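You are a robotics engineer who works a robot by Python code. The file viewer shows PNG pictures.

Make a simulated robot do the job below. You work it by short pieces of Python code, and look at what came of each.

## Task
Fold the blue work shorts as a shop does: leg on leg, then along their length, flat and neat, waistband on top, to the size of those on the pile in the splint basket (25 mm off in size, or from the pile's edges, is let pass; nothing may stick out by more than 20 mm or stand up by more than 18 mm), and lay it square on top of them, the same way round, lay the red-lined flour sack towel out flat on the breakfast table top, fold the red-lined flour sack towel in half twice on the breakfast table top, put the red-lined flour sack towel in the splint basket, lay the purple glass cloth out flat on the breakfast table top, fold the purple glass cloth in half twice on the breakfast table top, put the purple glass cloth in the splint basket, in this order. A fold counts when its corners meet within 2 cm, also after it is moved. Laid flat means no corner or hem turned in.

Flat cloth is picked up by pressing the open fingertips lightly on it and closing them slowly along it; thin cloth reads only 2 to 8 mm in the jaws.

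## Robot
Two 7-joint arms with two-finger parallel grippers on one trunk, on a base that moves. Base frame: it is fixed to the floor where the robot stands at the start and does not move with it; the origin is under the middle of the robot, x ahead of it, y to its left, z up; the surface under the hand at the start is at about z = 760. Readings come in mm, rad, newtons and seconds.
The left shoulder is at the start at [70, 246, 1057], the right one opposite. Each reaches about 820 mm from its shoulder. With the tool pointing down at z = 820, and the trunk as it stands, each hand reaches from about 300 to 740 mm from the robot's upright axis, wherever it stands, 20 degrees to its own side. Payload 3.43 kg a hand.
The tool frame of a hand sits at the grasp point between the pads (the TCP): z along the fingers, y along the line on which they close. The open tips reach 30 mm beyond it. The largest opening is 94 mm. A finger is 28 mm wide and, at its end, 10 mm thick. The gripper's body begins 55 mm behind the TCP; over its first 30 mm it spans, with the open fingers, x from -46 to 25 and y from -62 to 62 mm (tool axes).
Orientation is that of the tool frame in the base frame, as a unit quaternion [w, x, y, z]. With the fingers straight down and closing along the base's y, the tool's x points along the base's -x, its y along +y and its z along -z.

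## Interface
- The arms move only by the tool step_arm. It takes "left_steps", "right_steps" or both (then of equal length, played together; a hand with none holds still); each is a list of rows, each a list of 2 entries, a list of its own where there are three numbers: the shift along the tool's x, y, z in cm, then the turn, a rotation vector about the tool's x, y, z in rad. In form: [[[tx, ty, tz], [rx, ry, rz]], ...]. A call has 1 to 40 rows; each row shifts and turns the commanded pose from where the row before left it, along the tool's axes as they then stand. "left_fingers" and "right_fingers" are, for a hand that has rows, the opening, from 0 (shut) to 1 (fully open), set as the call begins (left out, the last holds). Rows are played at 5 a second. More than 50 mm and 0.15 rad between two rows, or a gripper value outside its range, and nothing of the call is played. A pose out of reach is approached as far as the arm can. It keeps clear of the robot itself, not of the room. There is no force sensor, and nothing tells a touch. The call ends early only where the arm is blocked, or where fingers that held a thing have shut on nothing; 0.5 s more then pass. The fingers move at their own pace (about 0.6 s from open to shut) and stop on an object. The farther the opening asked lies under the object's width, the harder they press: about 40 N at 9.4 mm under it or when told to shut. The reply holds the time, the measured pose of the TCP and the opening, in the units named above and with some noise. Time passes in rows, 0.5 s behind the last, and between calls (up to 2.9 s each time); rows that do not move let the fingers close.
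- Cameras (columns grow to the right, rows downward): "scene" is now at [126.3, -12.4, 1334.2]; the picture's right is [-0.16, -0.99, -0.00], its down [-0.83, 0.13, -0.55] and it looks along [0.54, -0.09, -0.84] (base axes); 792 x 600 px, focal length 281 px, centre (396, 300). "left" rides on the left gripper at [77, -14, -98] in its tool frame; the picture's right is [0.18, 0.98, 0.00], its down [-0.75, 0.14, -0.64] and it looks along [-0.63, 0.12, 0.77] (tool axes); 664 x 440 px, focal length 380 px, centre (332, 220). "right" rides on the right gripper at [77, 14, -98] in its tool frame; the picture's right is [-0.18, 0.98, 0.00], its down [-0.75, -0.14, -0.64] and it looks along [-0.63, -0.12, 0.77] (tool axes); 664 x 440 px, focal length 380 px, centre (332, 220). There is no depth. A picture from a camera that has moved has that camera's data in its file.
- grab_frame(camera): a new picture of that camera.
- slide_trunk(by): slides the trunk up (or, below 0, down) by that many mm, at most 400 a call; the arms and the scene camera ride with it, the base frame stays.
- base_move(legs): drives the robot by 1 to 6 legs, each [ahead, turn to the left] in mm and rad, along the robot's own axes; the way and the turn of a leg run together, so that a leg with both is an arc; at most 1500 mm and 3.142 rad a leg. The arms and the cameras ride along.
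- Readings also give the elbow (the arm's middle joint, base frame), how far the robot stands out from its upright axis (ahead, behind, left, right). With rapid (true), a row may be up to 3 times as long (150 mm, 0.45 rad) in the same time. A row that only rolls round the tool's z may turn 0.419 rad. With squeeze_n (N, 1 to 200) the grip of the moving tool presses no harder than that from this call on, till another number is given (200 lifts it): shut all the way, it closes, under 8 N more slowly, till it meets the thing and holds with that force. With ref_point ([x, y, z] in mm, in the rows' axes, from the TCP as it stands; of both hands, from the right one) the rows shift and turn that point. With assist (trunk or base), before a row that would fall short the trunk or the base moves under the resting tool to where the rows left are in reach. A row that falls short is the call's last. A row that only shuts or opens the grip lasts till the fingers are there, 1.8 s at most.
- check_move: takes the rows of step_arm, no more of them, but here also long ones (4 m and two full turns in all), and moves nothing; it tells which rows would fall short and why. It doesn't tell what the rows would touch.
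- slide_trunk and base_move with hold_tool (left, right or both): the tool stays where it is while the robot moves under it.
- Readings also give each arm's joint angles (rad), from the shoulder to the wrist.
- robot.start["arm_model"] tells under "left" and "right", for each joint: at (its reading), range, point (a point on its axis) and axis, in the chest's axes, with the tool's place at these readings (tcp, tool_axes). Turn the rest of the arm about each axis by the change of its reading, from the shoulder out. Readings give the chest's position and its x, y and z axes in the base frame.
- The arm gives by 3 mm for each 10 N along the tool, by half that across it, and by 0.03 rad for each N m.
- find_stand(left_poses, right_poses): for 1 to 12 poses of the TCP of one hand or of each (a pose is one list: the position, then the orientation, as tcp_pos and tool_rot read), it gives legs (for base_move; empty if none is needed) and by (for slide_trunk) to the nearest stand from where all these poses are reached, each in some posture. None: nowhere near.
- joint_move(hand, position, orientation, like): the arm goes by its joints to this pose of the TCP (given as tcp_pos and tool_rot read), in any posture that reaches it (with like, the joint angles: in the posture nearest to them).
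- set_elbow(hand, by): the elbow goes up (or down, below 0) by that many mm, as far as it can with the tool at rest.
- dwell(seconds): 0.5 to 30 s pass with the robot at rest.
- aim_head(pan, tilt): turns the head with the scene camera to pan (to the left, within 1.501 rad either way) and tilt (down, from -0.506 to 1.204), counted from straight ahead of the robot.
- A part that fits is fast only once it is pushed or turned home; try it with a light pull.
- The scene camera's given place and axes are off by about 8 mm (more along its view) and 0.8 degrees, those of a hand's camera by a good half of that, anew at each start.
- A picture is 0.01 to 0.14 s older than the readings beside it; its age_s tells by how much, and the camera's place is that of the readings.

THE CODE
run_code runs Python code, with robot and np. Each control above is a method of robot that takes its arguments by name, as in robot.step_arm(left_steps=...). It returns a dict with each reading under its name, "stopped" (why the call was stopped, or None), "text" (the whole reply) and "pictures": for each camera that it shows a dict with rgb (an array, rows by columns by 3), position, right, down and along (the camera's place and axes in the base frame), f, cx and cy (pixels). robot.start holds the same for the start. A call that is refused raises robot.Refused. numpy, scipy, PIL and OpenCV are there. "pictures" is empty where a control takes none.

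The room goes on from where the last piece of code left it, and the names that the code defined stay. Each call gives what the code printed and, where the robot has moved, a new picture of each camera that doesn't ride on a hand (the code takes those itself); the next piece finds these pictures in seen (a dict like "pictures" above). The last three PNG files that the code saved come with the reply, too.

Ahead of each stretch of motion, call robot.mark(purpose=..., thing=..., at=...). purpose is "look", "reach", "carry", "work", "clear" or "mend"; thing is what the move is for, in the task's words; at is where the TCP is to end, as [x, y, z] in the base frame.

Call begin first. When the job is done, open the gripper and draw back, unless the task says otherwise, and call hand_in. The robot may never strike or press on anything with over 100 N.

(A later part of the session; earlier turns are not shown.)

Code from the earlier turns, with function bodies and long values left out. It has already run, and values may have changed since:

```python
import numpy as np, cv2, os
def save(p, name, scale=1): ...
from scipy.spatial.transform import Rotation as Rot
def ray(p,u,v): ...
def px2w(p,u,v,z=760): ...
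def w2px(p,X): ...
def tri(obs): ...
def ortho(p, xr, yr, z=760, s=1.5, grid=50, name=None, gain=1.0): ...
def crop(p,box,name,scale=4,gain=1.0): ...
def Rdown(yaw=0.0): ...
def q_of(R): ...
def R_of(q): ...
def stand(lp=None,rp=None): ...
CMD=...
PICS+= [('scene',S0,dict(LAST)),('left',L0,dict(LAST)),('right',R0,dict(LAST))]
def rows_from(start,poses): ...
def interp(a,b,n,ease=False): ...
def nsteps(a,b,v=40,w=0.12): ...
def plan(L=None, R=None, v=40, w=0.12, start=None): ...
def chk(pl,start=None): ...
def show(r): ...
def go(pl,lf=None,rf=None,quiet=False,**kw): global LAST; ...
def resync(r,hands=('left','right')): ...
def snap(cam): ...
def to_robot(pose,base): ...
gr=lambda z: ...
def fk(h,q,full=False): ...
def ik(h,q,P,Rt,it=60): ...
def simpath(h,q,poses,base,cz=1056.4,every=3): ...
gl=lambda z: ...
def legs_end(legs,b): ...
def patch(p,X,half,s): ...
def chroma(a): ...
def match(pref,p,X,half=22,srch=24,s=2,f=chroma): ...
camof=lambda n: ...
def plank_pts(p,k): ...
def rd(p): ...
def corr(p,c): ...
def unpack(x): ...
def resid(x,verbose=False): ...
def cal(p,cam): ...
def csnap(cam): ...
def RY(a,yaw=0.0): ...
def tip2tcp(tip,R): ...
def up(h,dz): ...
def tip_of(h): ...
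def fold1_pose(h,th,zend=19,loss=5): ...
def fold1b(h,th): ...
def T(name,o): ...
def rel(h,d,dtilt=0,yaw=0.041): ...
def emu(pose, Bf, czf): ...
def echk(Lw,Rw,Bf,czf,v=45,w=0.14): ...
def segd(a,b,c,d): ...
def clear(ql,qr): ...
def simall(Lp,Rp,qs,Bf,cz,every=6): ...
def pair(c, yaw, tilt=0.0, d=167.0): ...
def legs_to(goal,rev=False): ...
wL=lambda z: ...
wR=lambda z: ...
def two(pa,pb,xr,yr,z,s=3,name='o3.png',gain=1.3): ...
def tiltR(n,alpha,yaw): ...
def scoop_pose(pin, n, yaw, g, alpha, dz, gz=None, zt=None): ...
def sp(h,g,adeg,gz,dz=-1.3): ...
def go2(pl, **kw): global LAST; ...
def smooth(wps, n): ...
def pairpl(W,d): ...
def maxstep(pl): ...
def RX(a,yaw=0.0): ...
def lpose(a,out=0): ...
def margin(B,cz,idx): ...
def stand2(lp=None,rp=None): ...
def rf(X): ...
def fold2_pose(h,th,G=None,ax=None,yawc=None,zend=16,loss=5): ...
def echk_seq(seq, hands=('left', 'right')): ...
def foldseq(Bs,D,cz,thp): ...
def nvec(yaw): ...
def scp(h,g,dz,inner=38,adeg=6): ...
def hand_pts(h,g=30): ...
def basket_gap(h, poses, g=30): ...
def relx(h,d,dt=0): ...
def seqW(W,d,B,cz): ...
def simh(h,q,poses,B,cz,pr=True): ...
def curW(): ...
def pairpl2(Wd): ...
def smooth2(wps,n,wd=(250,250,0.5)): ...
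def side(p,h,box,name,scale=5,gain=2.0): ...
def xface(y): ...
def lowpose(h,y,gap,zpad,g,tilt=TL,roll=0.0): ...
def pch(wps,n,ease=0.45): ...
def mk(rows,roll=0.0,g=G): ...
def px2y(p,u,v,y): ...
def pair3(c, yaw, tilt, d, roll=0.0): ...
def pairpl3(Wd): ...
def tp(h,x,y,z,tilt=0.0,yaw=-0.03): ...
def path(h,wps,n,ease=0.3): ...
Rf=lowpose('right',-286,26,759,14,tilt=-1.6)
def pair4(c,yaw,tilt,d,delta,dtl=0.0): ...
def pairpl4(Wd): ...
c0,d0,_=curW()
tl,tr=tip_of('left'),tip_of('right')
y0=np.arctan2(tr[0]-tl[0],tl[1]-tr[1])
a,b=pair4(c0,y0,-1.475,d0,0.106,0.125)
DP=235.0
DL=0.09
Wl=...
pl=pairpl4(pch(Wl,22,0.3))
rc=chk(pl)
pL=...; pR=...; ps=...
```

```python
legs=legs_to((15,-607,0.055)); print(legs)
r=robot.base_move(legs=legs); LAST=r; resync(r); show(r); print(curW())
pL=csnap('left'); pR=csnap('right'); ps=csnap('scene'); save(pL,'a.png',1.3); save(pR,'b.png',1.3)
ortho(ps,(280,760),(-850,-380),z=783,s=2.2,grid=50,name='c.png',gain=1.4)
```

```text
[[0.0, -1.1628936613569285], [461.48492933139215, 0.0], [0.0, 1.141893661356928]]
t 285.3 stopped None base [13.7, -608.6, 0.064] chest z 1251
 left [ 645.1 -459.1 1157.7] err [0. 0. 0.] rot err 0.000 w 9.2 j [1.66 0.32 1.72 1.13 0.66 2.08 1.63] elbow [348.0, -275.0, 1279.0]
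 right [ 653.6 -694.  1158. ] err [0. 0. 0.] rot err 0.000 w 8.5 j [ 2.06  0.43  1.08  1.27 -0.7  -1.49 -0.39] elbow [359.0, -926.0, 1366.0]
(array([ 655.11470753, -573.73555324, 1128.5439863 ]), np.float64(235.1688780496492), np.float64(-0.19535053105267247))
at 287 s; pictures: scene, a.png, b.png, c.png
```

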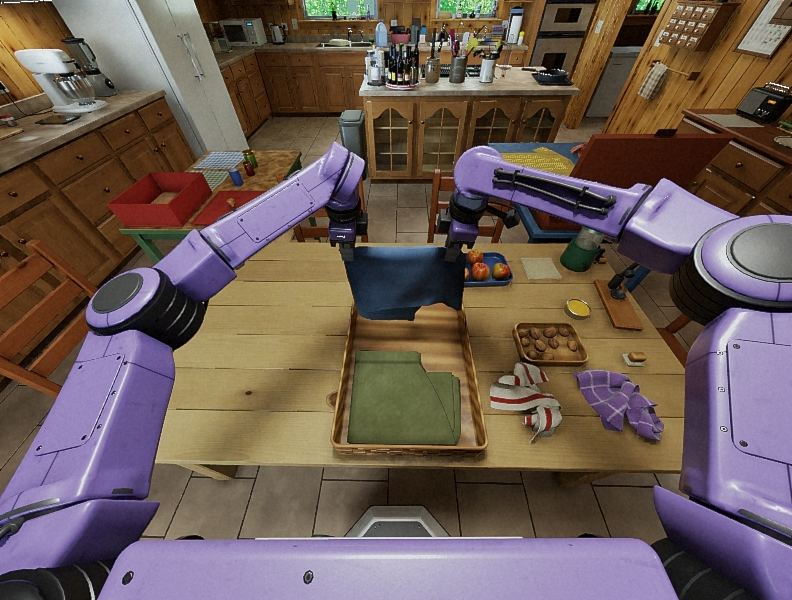

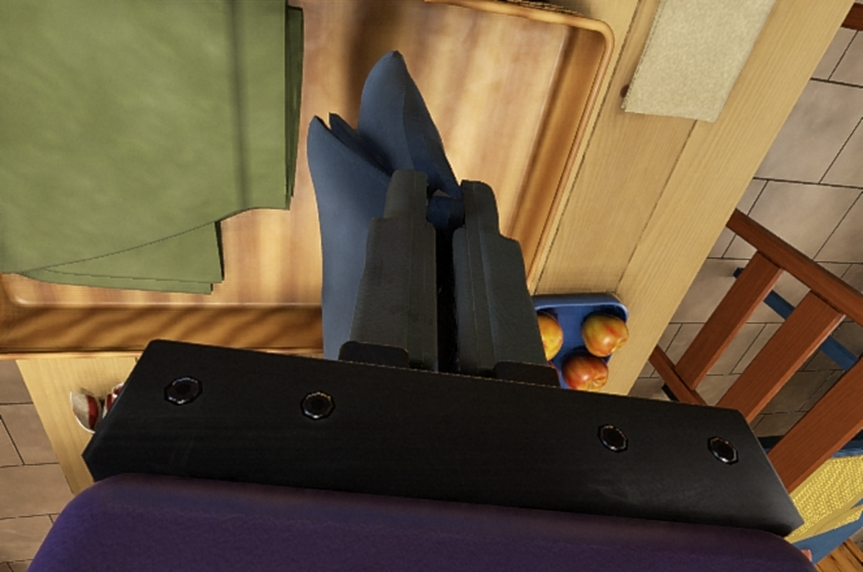

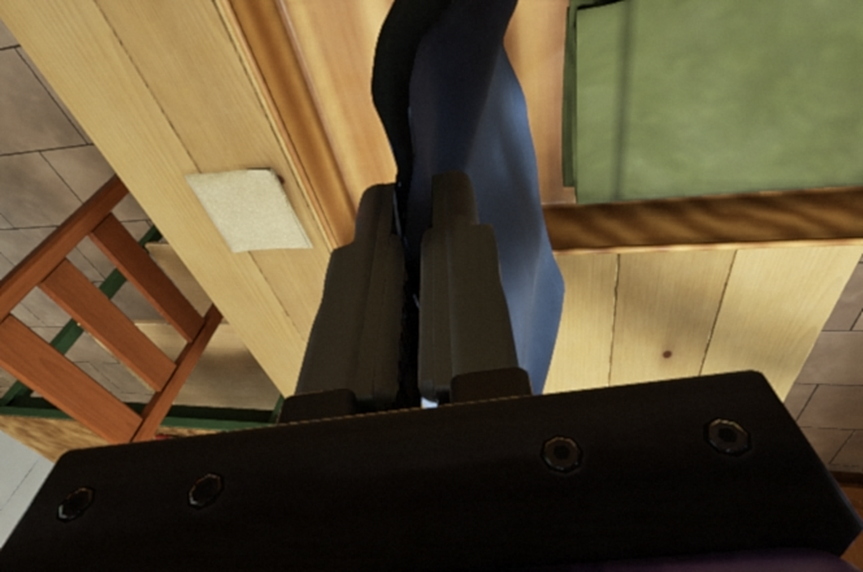

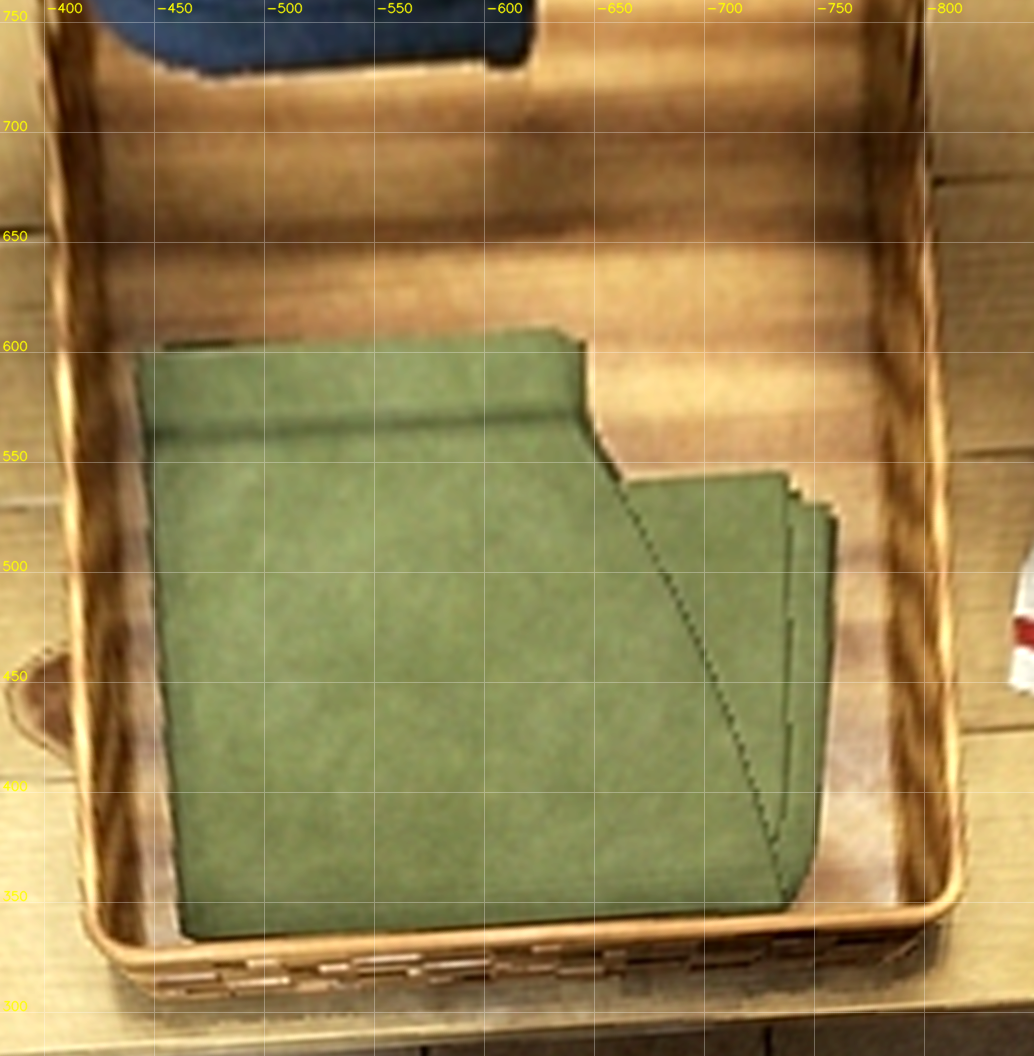

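```python
def px2x(p,u,v,x):
    d=ray(p,u,v); o=np.array(p['position']); return o+d*(x-o[0])/d[0]
print('leg hem',np.round(px2w(pL,243,90,963)),'waist',np.round(px2w(pL,303,39,890)))
print(np.round(px2x(ps,461,309,660)),np.round(px2x(ps,413,319.5,670)),np.round(px2x(ps,375,319,660)))
c0,d0,t0=curW(); tl,tr=tip_of('left'),tip_of('right'); y0=np.arctan2(tr[0]-tl[0],tl[1]-tr[1]); print(y0)
PY=0.055
Wl=[(0,*c0,y0,-0.2,d0,DL,0),(4,700,-578,1075,0.045,-0.35,DP,DL,0),(7,695,-579,1035,PY,-0.4,DP,DL,0),(10,655,-581,1000,PY,-0.4,DP,DL,0),(14,585,-583,952,PY,-0.4,DP,DL,0),(19,490,-587,908,PY,-0.45,DP,DL,0),(23,430,-590,868,PY,-0.45,DP,DL,0),(27,390,-592,828,PY,-0.4,DP,DL,0)]
pl=pairpl4(pch(Wl,32,0.15)); print(maxstep(pl)); rc=chk(pl)
We=pairpl4([(372,-593,803,PY,-0.3,DP,DL,0)])
for h in pl: print(h,basket_gap(h,pl[h],10),basket_gap(h,We[h],22))
rc=chk({h:pl[h]+We[h] for h in pl})
```

```text
leg hem [ 620. -483.  963.] waist [ 673. -452.  890.]
[ 660. -749.  941.] [ 670. -616.  869.] [ 660. -501.  875.]
0.035881199106460496
{'left': (np.float64(20.0), np.float64(0.036)), 'right': (np.float64(20.0), np.float64(0.041))}
every row is in reach
left (np.float64(19.1), np.float64(821.8)) (np.float64(2.3), np.float64(796.2))
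right (np.float64(32.8), np.float64(821.8)) (np.float64(3.9), np.float64(796.2))
every row is in reach
at 287 s; pictures: scene
```

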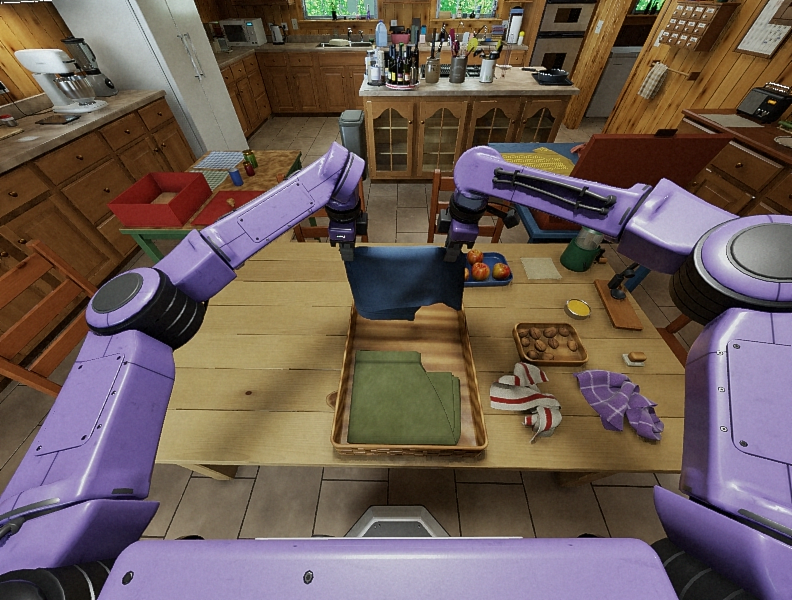

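```python
Wl[-1]=(27,392,-592,828,PY,-0.33,DP,DL,0)
pl=pairpl4(pch(Wl,32,0.15))
robot.mark(purpose='carry',thing='folded blue work shorts',at=[365,-593,832])
r=go2(pl)
pL=csnap('left'); pR=csnap('right'); ps=csnap('scene'); save(pL,'a.png',1.3); save(pR,'b.png',1.3)
ortho(ps,(280,760),(-850,-380),z=790,s=2.2,grid=50,name='c.png',gain=1.4)
```

```text
t 294.0 stopped None base [13.7, -608.6, 0.064] chest z 1251
 left [ 375.9 -478.   856.4] err [-0.1 -0.1  0.1] rot err 0.005 w 9.2 j [0.98 0.71 1.43 2.13 0.01 1.77 2.59] elbow [253.0, -177.0, 1113.0]
 right [ 388.6 -712.7  856.1] err [-0.3 -0.2 -0.2] rot err 0.003 w 8.5 j [ 1.7   0.61  0.68  2.23 -2.22 -1.05  0.74] elbow [362.0, -981.0, 1259.0]
at 294 s; pictures: scene, a.png, b.png, c.png
```

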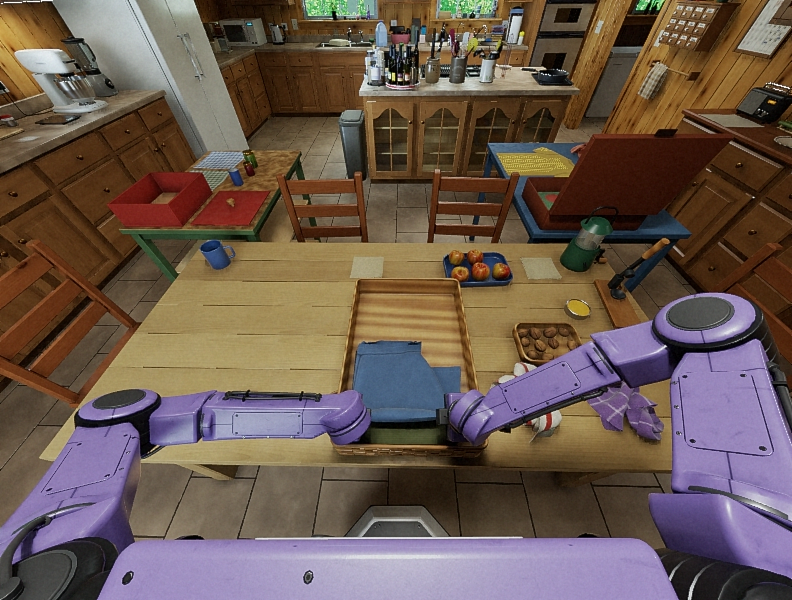

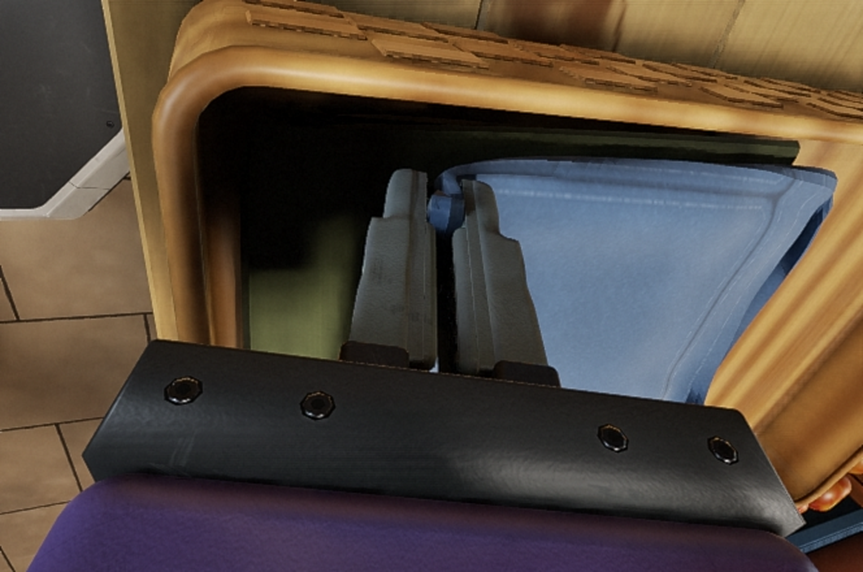

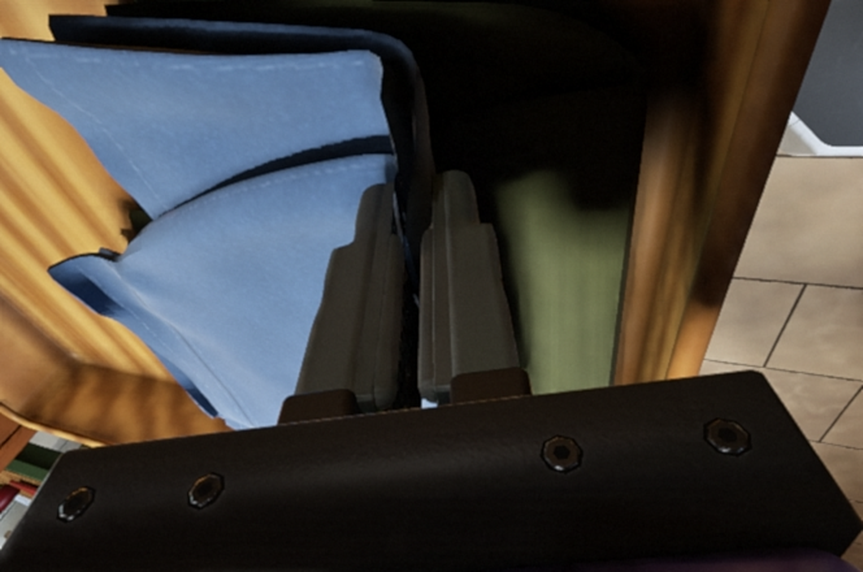

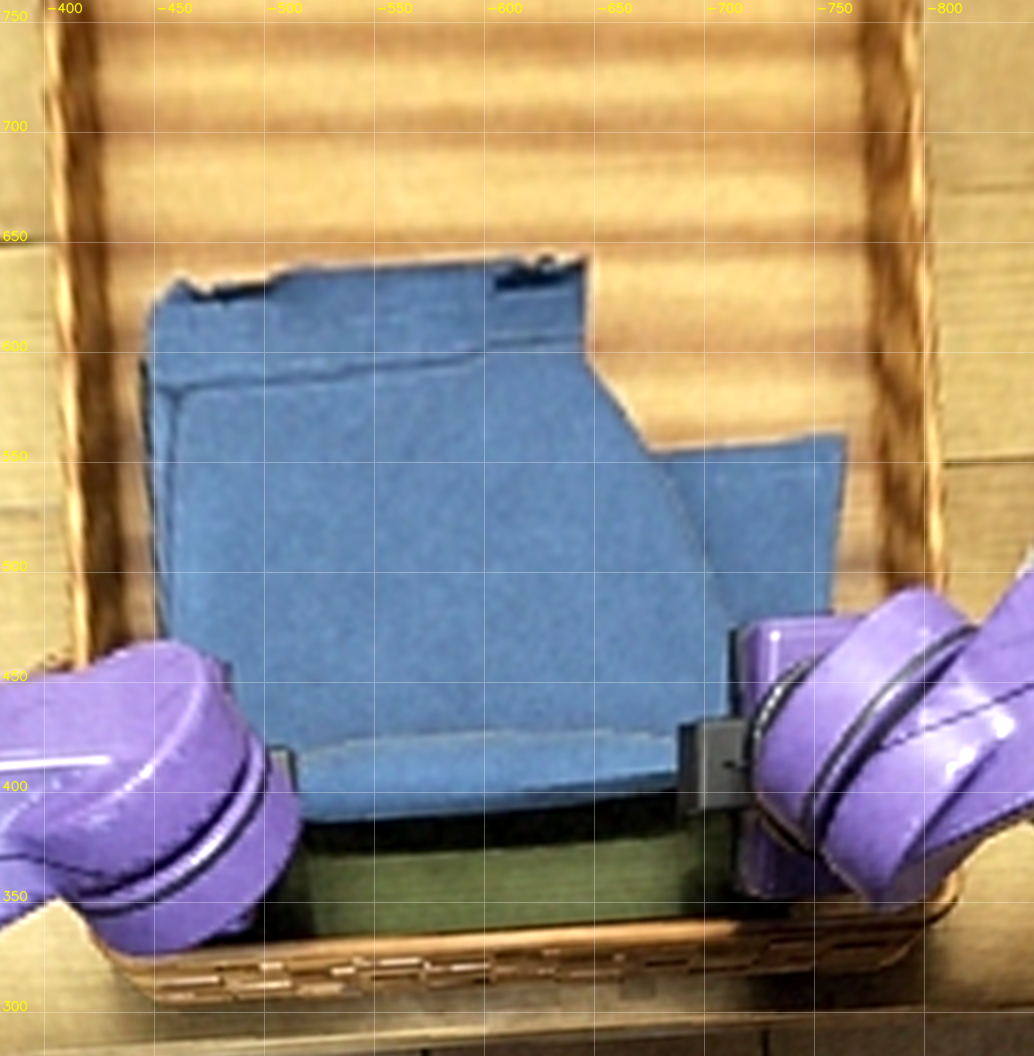

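```python
crop(ps,(340,330,480,450),'c.png',8,1.5)
crop(pR,(0,0,340,340),'b.png',3,2.2)
crop(pL,(300,80,664,340),'a.png',3,1.8)
print(np.round(pL['position']),np.round(pR['position']),np.round(ps['position']))
```

```text
[ 321. -408.  954.] [ 350. -799.  932.] [ 146. -607. 1554.]
at 294 s; pictures: c.png, b.png, a.png
```

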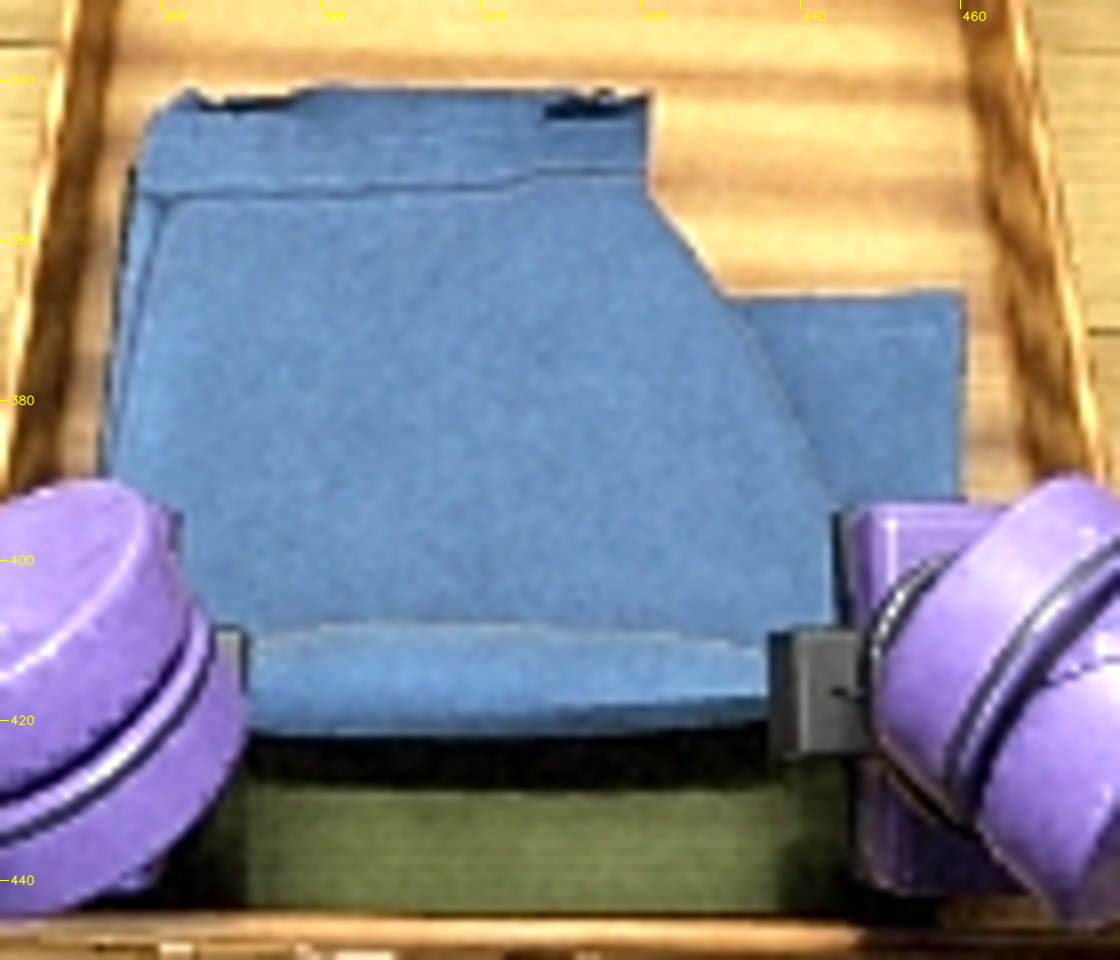

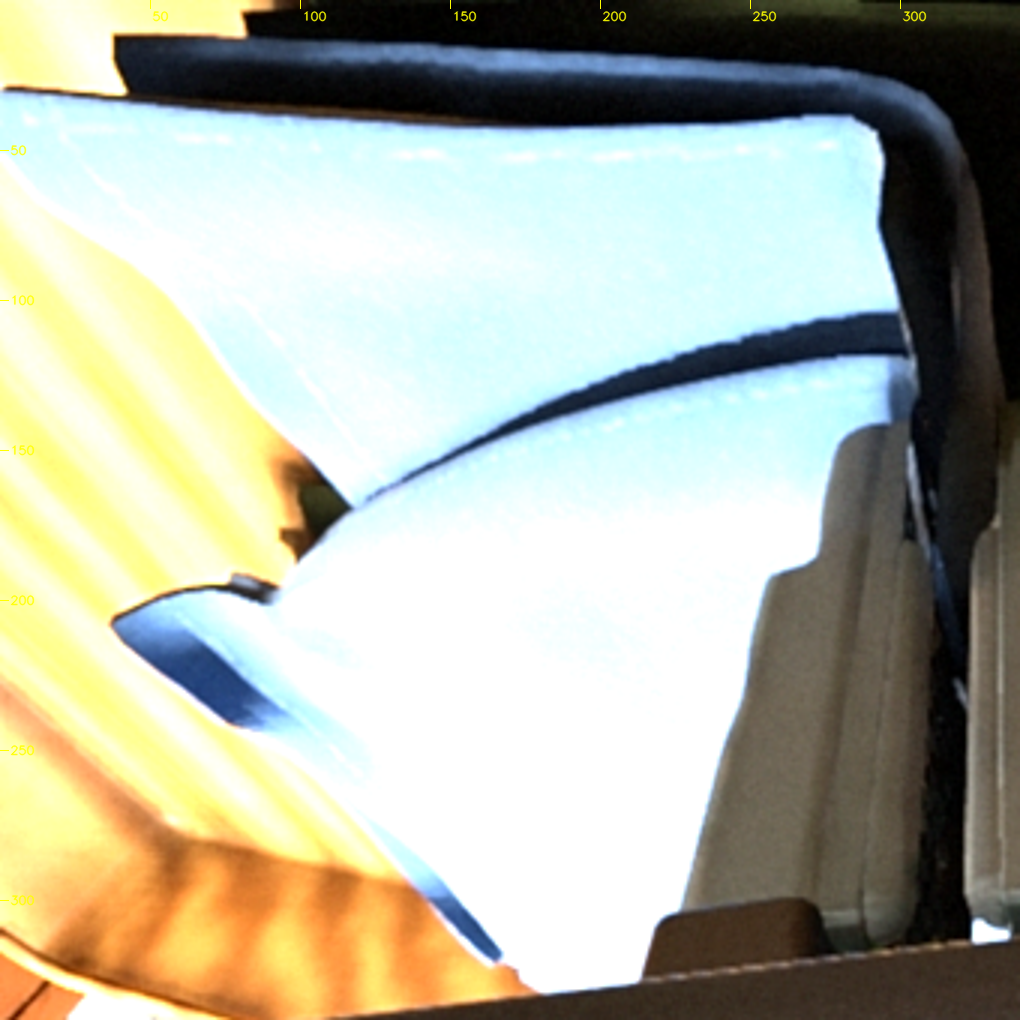

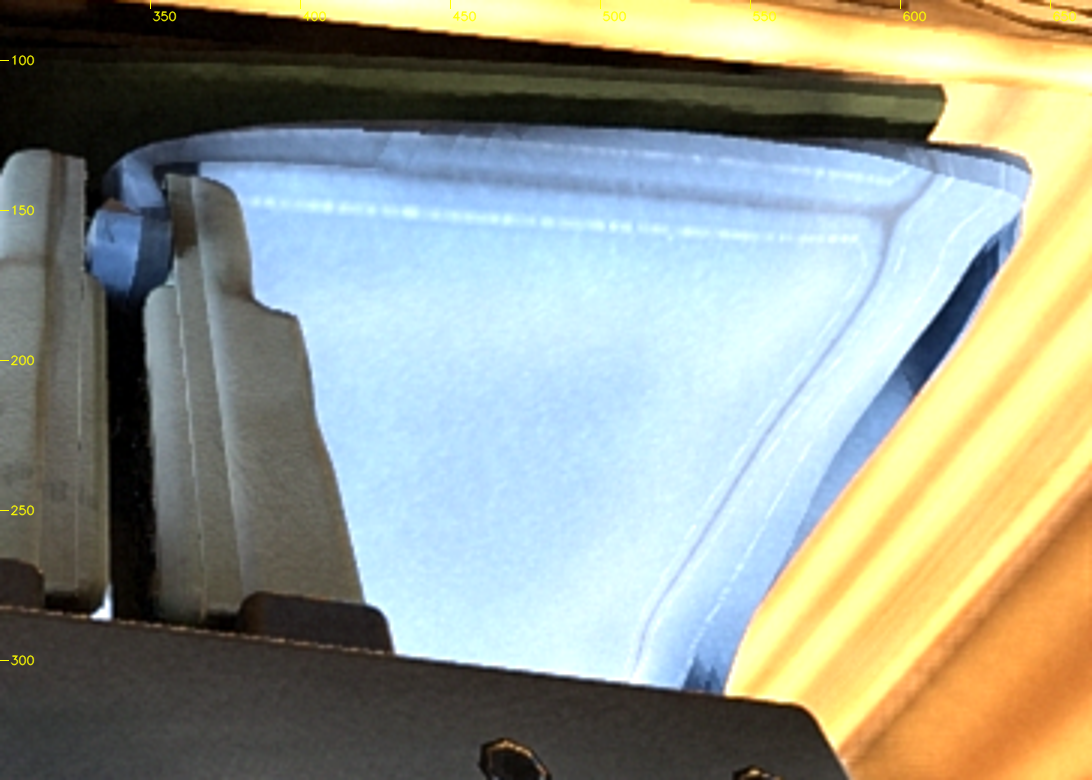

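```python
T('waist centre front',[(pL,643,140),(ps,359,344.5)])
T('centre seam cross',[(pL,596,152),(ps,361,355)])
T('waist top corner',[(pR,37,207),(ps,421.3,341.3)])
T('waist seam side',[(pR,92,200),(ps,420.7,352)])
T('hem upper outer',[(pR,1,30),(ps,460.5,366.3)])
T('hem lower outer',[(pR,38,12),(ps,460.6,368)])
T('hem meets side',[(pR,117,170),(ps,430,366.8)])
ps0=cal(PICS[-4][1],'scene'); pL0=cal(PICS[-6][1],'left'); pR0=cal(PICS[-5][1],'right'); print([(c,round(s['time'])) for c,p,s in PICS[-6:]])
crop(ps0,(340,330,480,450),'c.png',8,1.5); crop(pL0,(0,0,280,260),'a.png',4,1.3); crop(pR0,(400,0,664,200),'b.png',4,1.5)
```

```text
waist centre front [ 607.4 -453.1  808.9] [0.4 0.4]
centre seam cross [ 571.5 -464.8  807.9] [0.4 0.4]
waist top corner [ 623.  -644.9  821.9] [0.3 0.3]
waist seam side [ 592.5 -642.7  806.2] [2.6 2.6]
hem upper outer [ 549.4 -758.2  812.6] [2.1 2.1]
hem lower outer [ 553.5 -760.1  791.2] [4.9 4.9]
hem meets side [ 547.8 -672.3  804. ] [0.1 0.1]
[('left', 285), ('right', 285), ('scene', 285), ('left', 294), ('right', 294), ('scene', 294)]
at 294 s; pictures: c.png, a.png, b.png
```

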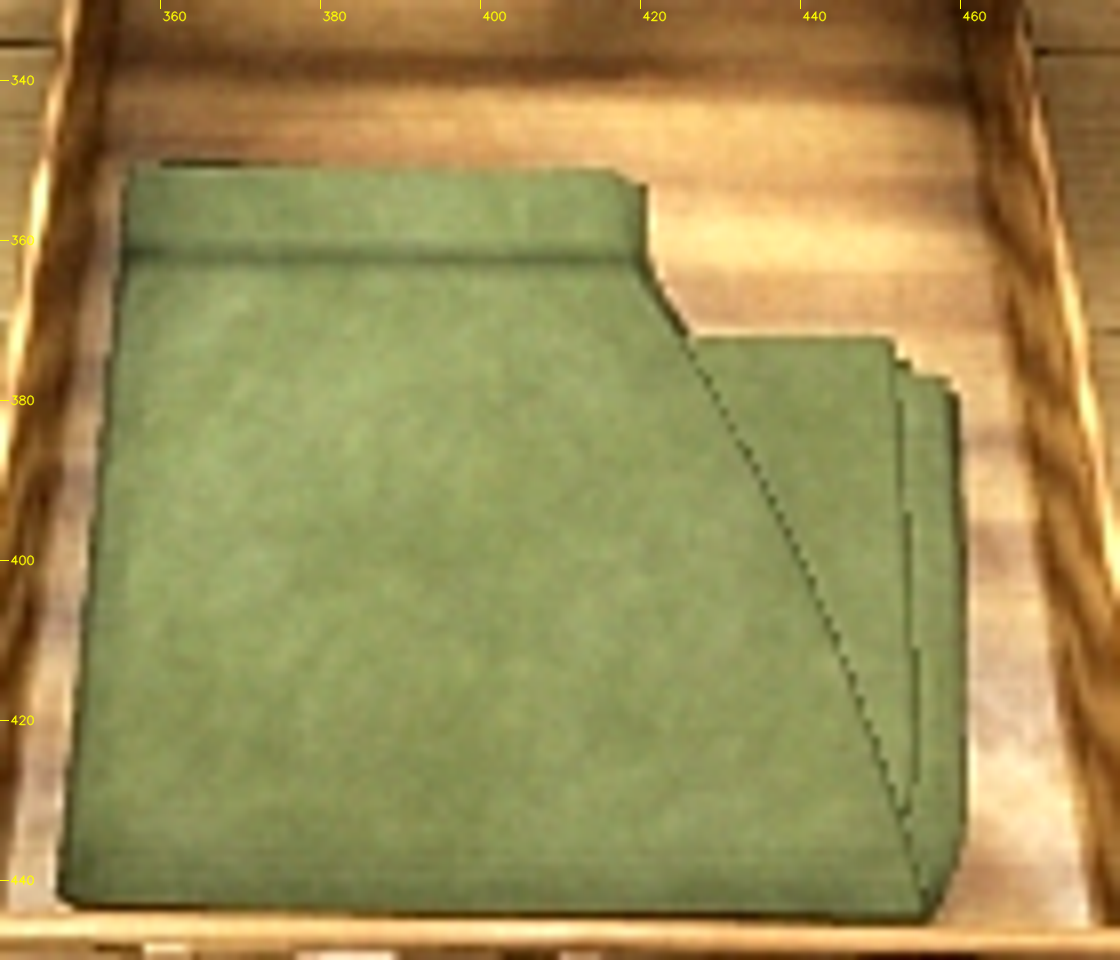

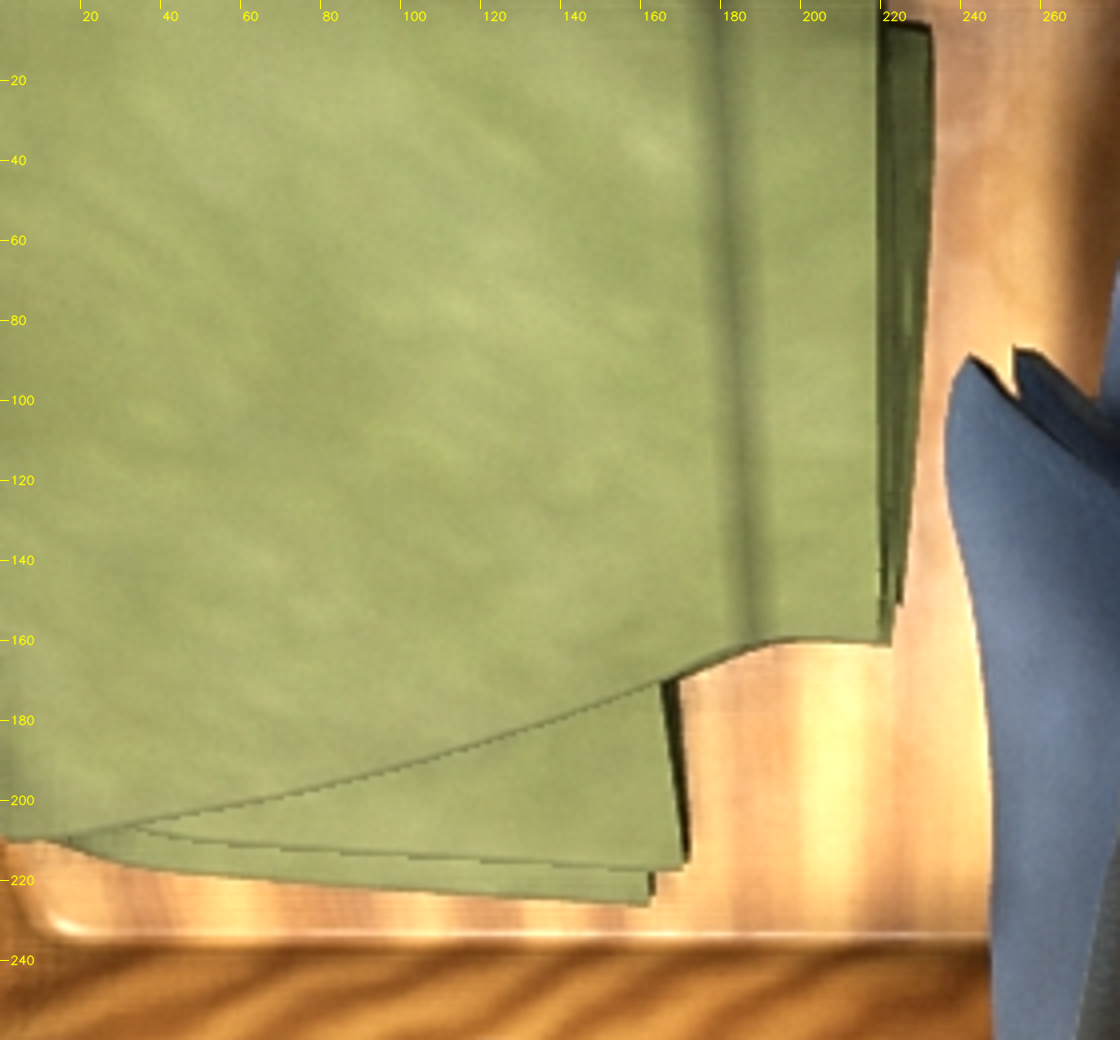

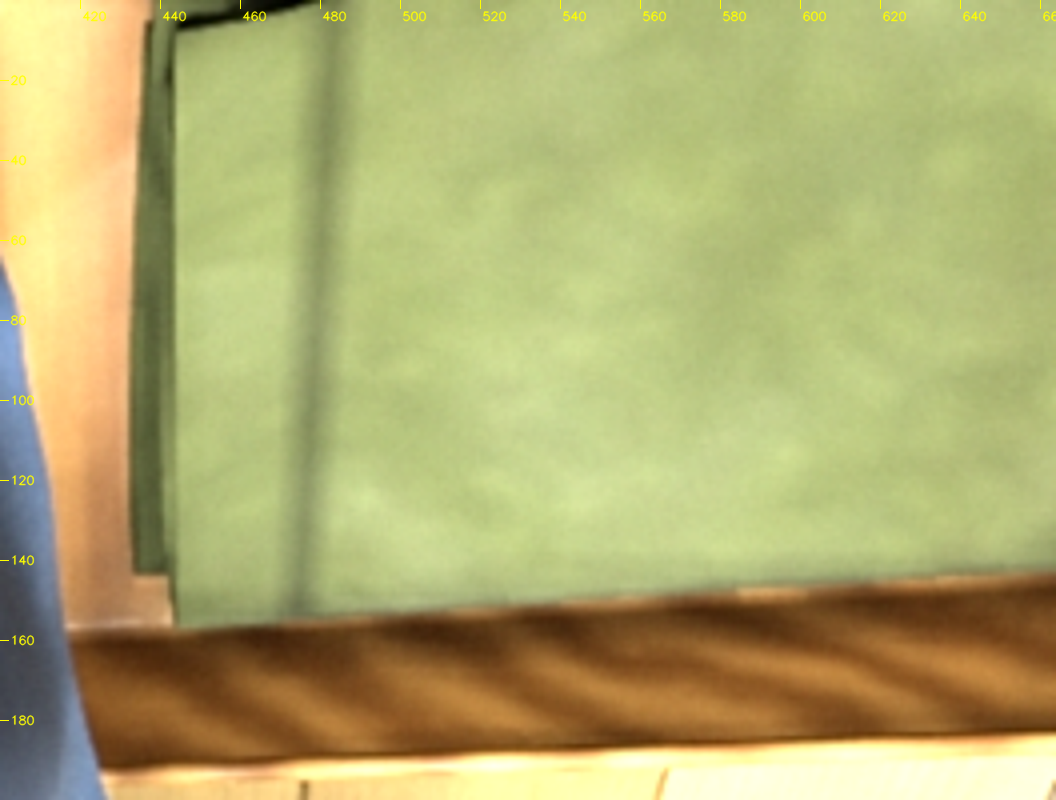

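```python
T('pile waist left (top)',[(pR0,444,157.5),(ps0,356,351.3),(pL,615,112)])
T('pile waist right (top)',[(pR0,444,8),(ps0,416.3,351.2),(pL0,220,150)])
T('pile waist right (2nd)',[(ps0,420.8,353.3),(pL0,222.5,161)])
T('pile hem outer top',[(ps0,451.3,372.5),(pL0,170.5,217)])
T('pile hem outer 2nd',[(ps0,458.5,377.3),(pL0,162,226)])
T('pile hem meets side',[(ps0,426,372.3),(pL0,165,170.5)])
T('pile fold right',[(ps0,455,441),(pL0,16,210)])
for z in (785,795,800): print(z,np.round(px2w(ps0,348,442.5,z)),np.round(px2w(ps0,400,443.5,z)),np.round(px2w(ps0,455,444,z)))
```

```text
pile waist left (top) [ 596.9 -442.9  787.9] [1.5 1.4 0.9]
pile waist right (top) [ 608.7 -630.5  778.1] [2.9 4.5 4.1]
pile waist right (2nd) [ 611.4 -646.5  770.5] [0.2 0.2]
pile hem outer top [ 544.4 -737.2  783.8] [0.2 0.2]
pile hem outer 2nd [ 532.2 -757.9  779.5] [0.2 0.2]
pile hem meets side [ 539.3 -661.7  784.5] [0.5 0.5]
pile fold right [ 357.3 -737.2  783.3] [2.4 2.4]
785 [ 334. -465.  785.] [ 340. -597.  785.] [ 348. -734.  785.]
795 [ 331. -467.  795.] [ 338. -597.  795.] [ 346. -733.  795.]
800 [ 330. -468.  800.] [ 336. -597.  800.] [ 344. -732.  800.]
at 294 s; pictures: none, as the robot has not moved
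```

```python
Wl=[(0,392,-592,828,PY,-0.33,DP,DL,0),(1,383,-592,827,PY,-0.33,DP,DL,0)]
pa=pairpl4(pch(Wl,3,0))
Wr=[(0,383,-592,827,PY,-0.33,DP,DL,0),(2,383,-592,827,PY,-0.33,DP,DL,0),(5,370,-592,850,PY,-0.35,DP,DL,0),(8,364,-592,875,PY,-0.3,DP,DL,0),(11,372,-592,905,PY,-0.15,DP+20,0.03,0)]
pb=pairpl4(pch(Wr,11,0))
for h in pb: print(h,basket_gap(h,pb[h],26))
rc=chk({h:pa[h]+pb[h] for h in pa})
if 'every row' in rc['text']:
    r=go2(pa)
    robot.mark(purpose='clear',thing='folded blue work shorts',at=[368,-592,935])
    r=go2(pb,lf=24/94,rf=24/94,squeeze_n=200)
    pL=csnap('left'); pR=csnap('right'); ps=csnap('scene'); save(pL,'a.png',1.5); save(pR,'b.png',1.5)
    ortho(ps,(280,760),(-850,-380),z=803,s=2.2,grid=50,name='c.png',gain=1.4)
```

```text
left (np.float64(16.6), np.float64(819.0))
right (np.float64(18.1), np.float64(819.0))
every row is in reach
t 295.2 stopped None base [13.7, -608.6, 0.064] chest z 1251
 left [ 367.3 -478.3  855.6] err [ 0.3 -0.4  0.3] rot err 0.005 w 9.2 j [ 0.97  0.71  1.41  2.15 -0.01  1.78  2.61] elbow [252.0, -176.0, 1112.0]
 right [ 380.5 -713.   854.6] err [ 0.6 -0.5 -0.7] rot err 0.003 w 8.5 j [ 1.69  0.61  0.68  2.24 -2.24 -1.07  0.77] elbow [362.0, -981.0, 1256.0]
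t 303.1 stopped None base [13.7, -608.6, 0.064] chest z 1251
 left [ 360.1 -466.5  934.9] err [-0.5 -0.7  0.3] rot err 0.001 w 24.1 j [1.08 0.83 1.59 2.29 0.35 1.87 2.43] elbow [248.0, -150.0, 1149.0]
 right [ 374.1 -721.4  934.4] err [-0.5 -0.9 -0.2] rot err 0.006 w 23.5 j [ 2.01  0.65  0.69  2.35 -1.66 -1.04  0.44] elbow [343.0, -991.0, 1332.0]
at 303 s; pictures: scene, a.png, b.png, c.png
```

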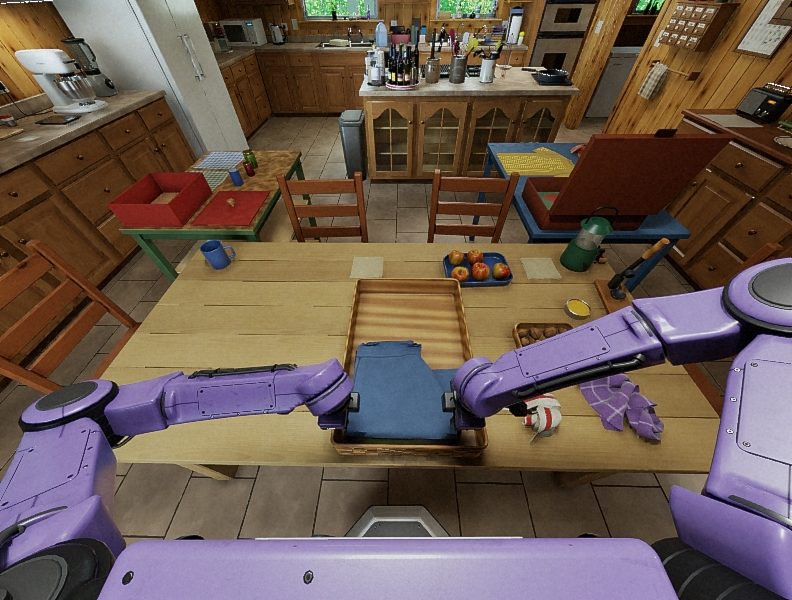

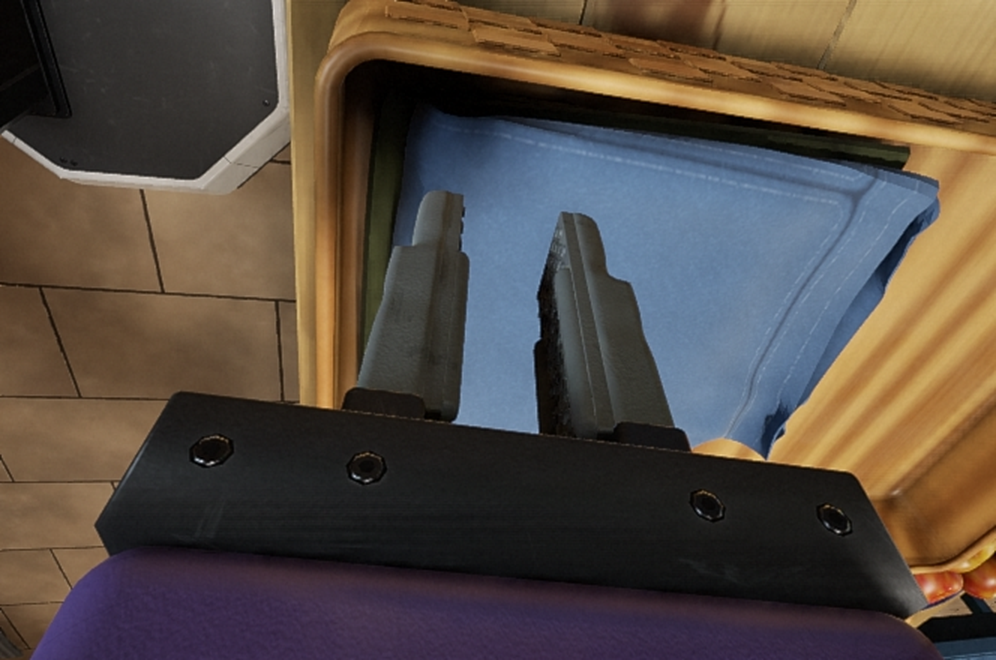

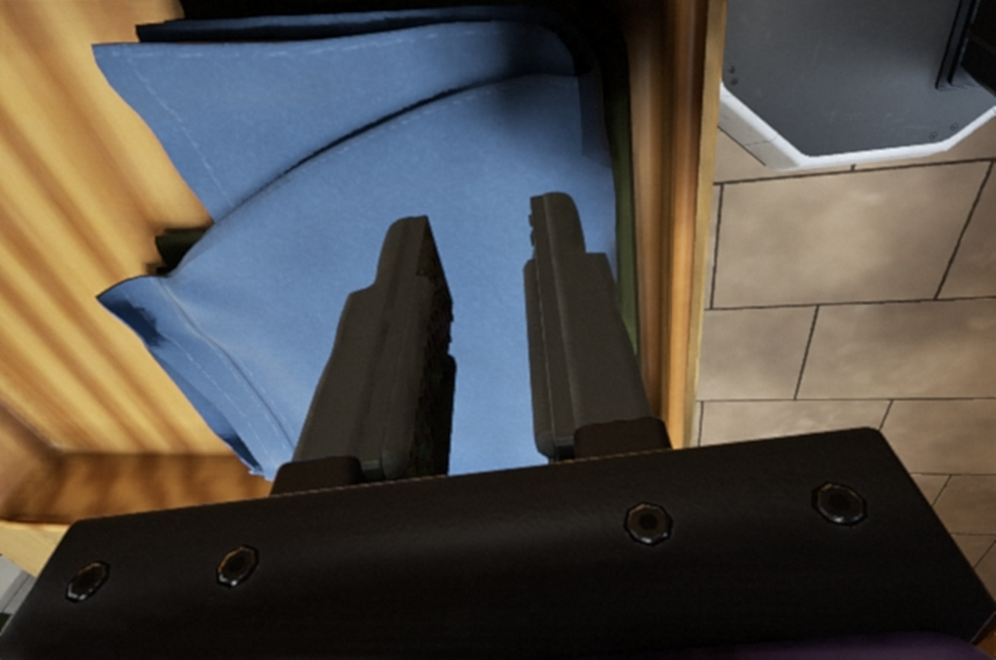

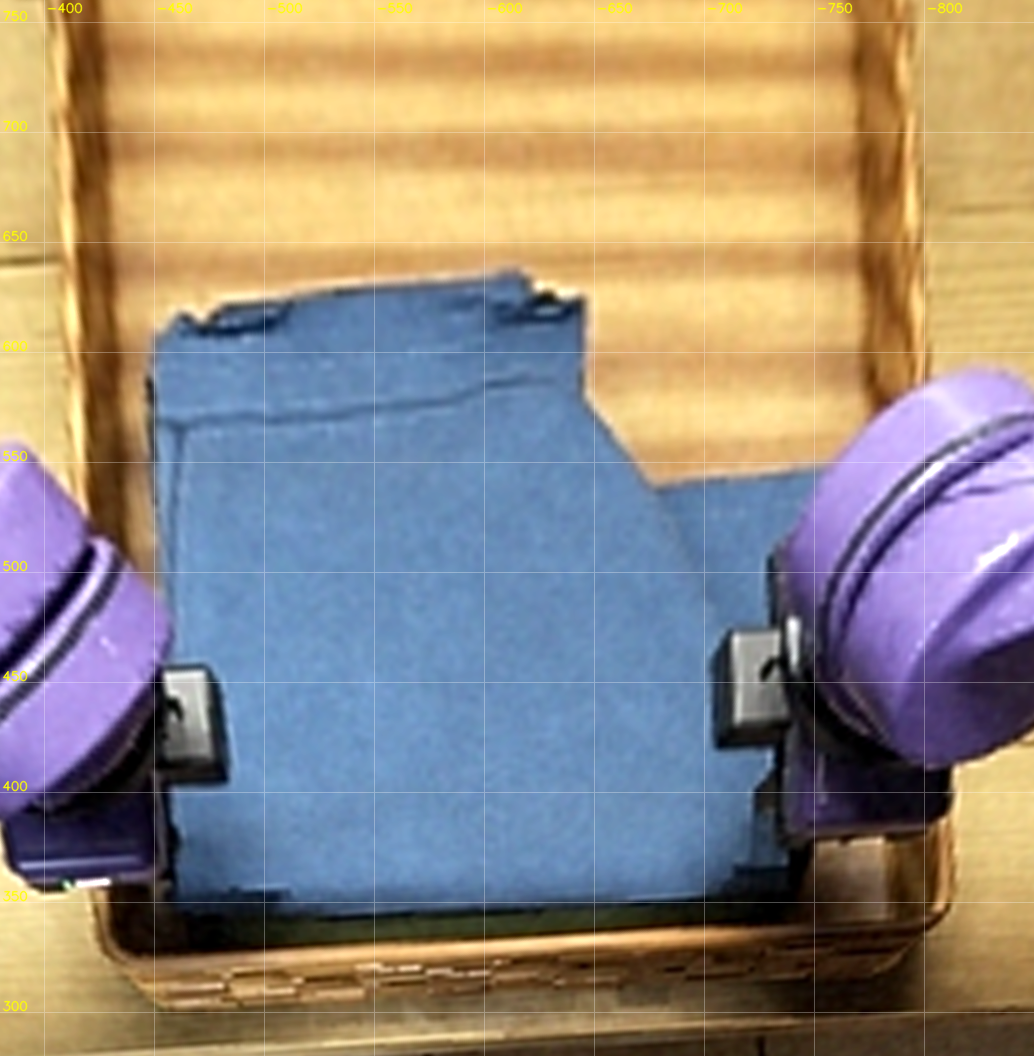

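```python
crop(ps,(340,330,480,450),'c.png',8,1.5)
crop(pR,(40,0,440,330),'b.png',3,1.6)
crop(pL,(240,40,664,330),'a.png',3,1.6)
print(np.round(pL['position']),np.round(pR['position']),np.round(ps['position']))
```

```text
[ 324. -389. 1036.] [ 349. -802. 1021.] [ 145. -607. 1554.]
at 303 s; pictures: c.png, b.png, a.png
```

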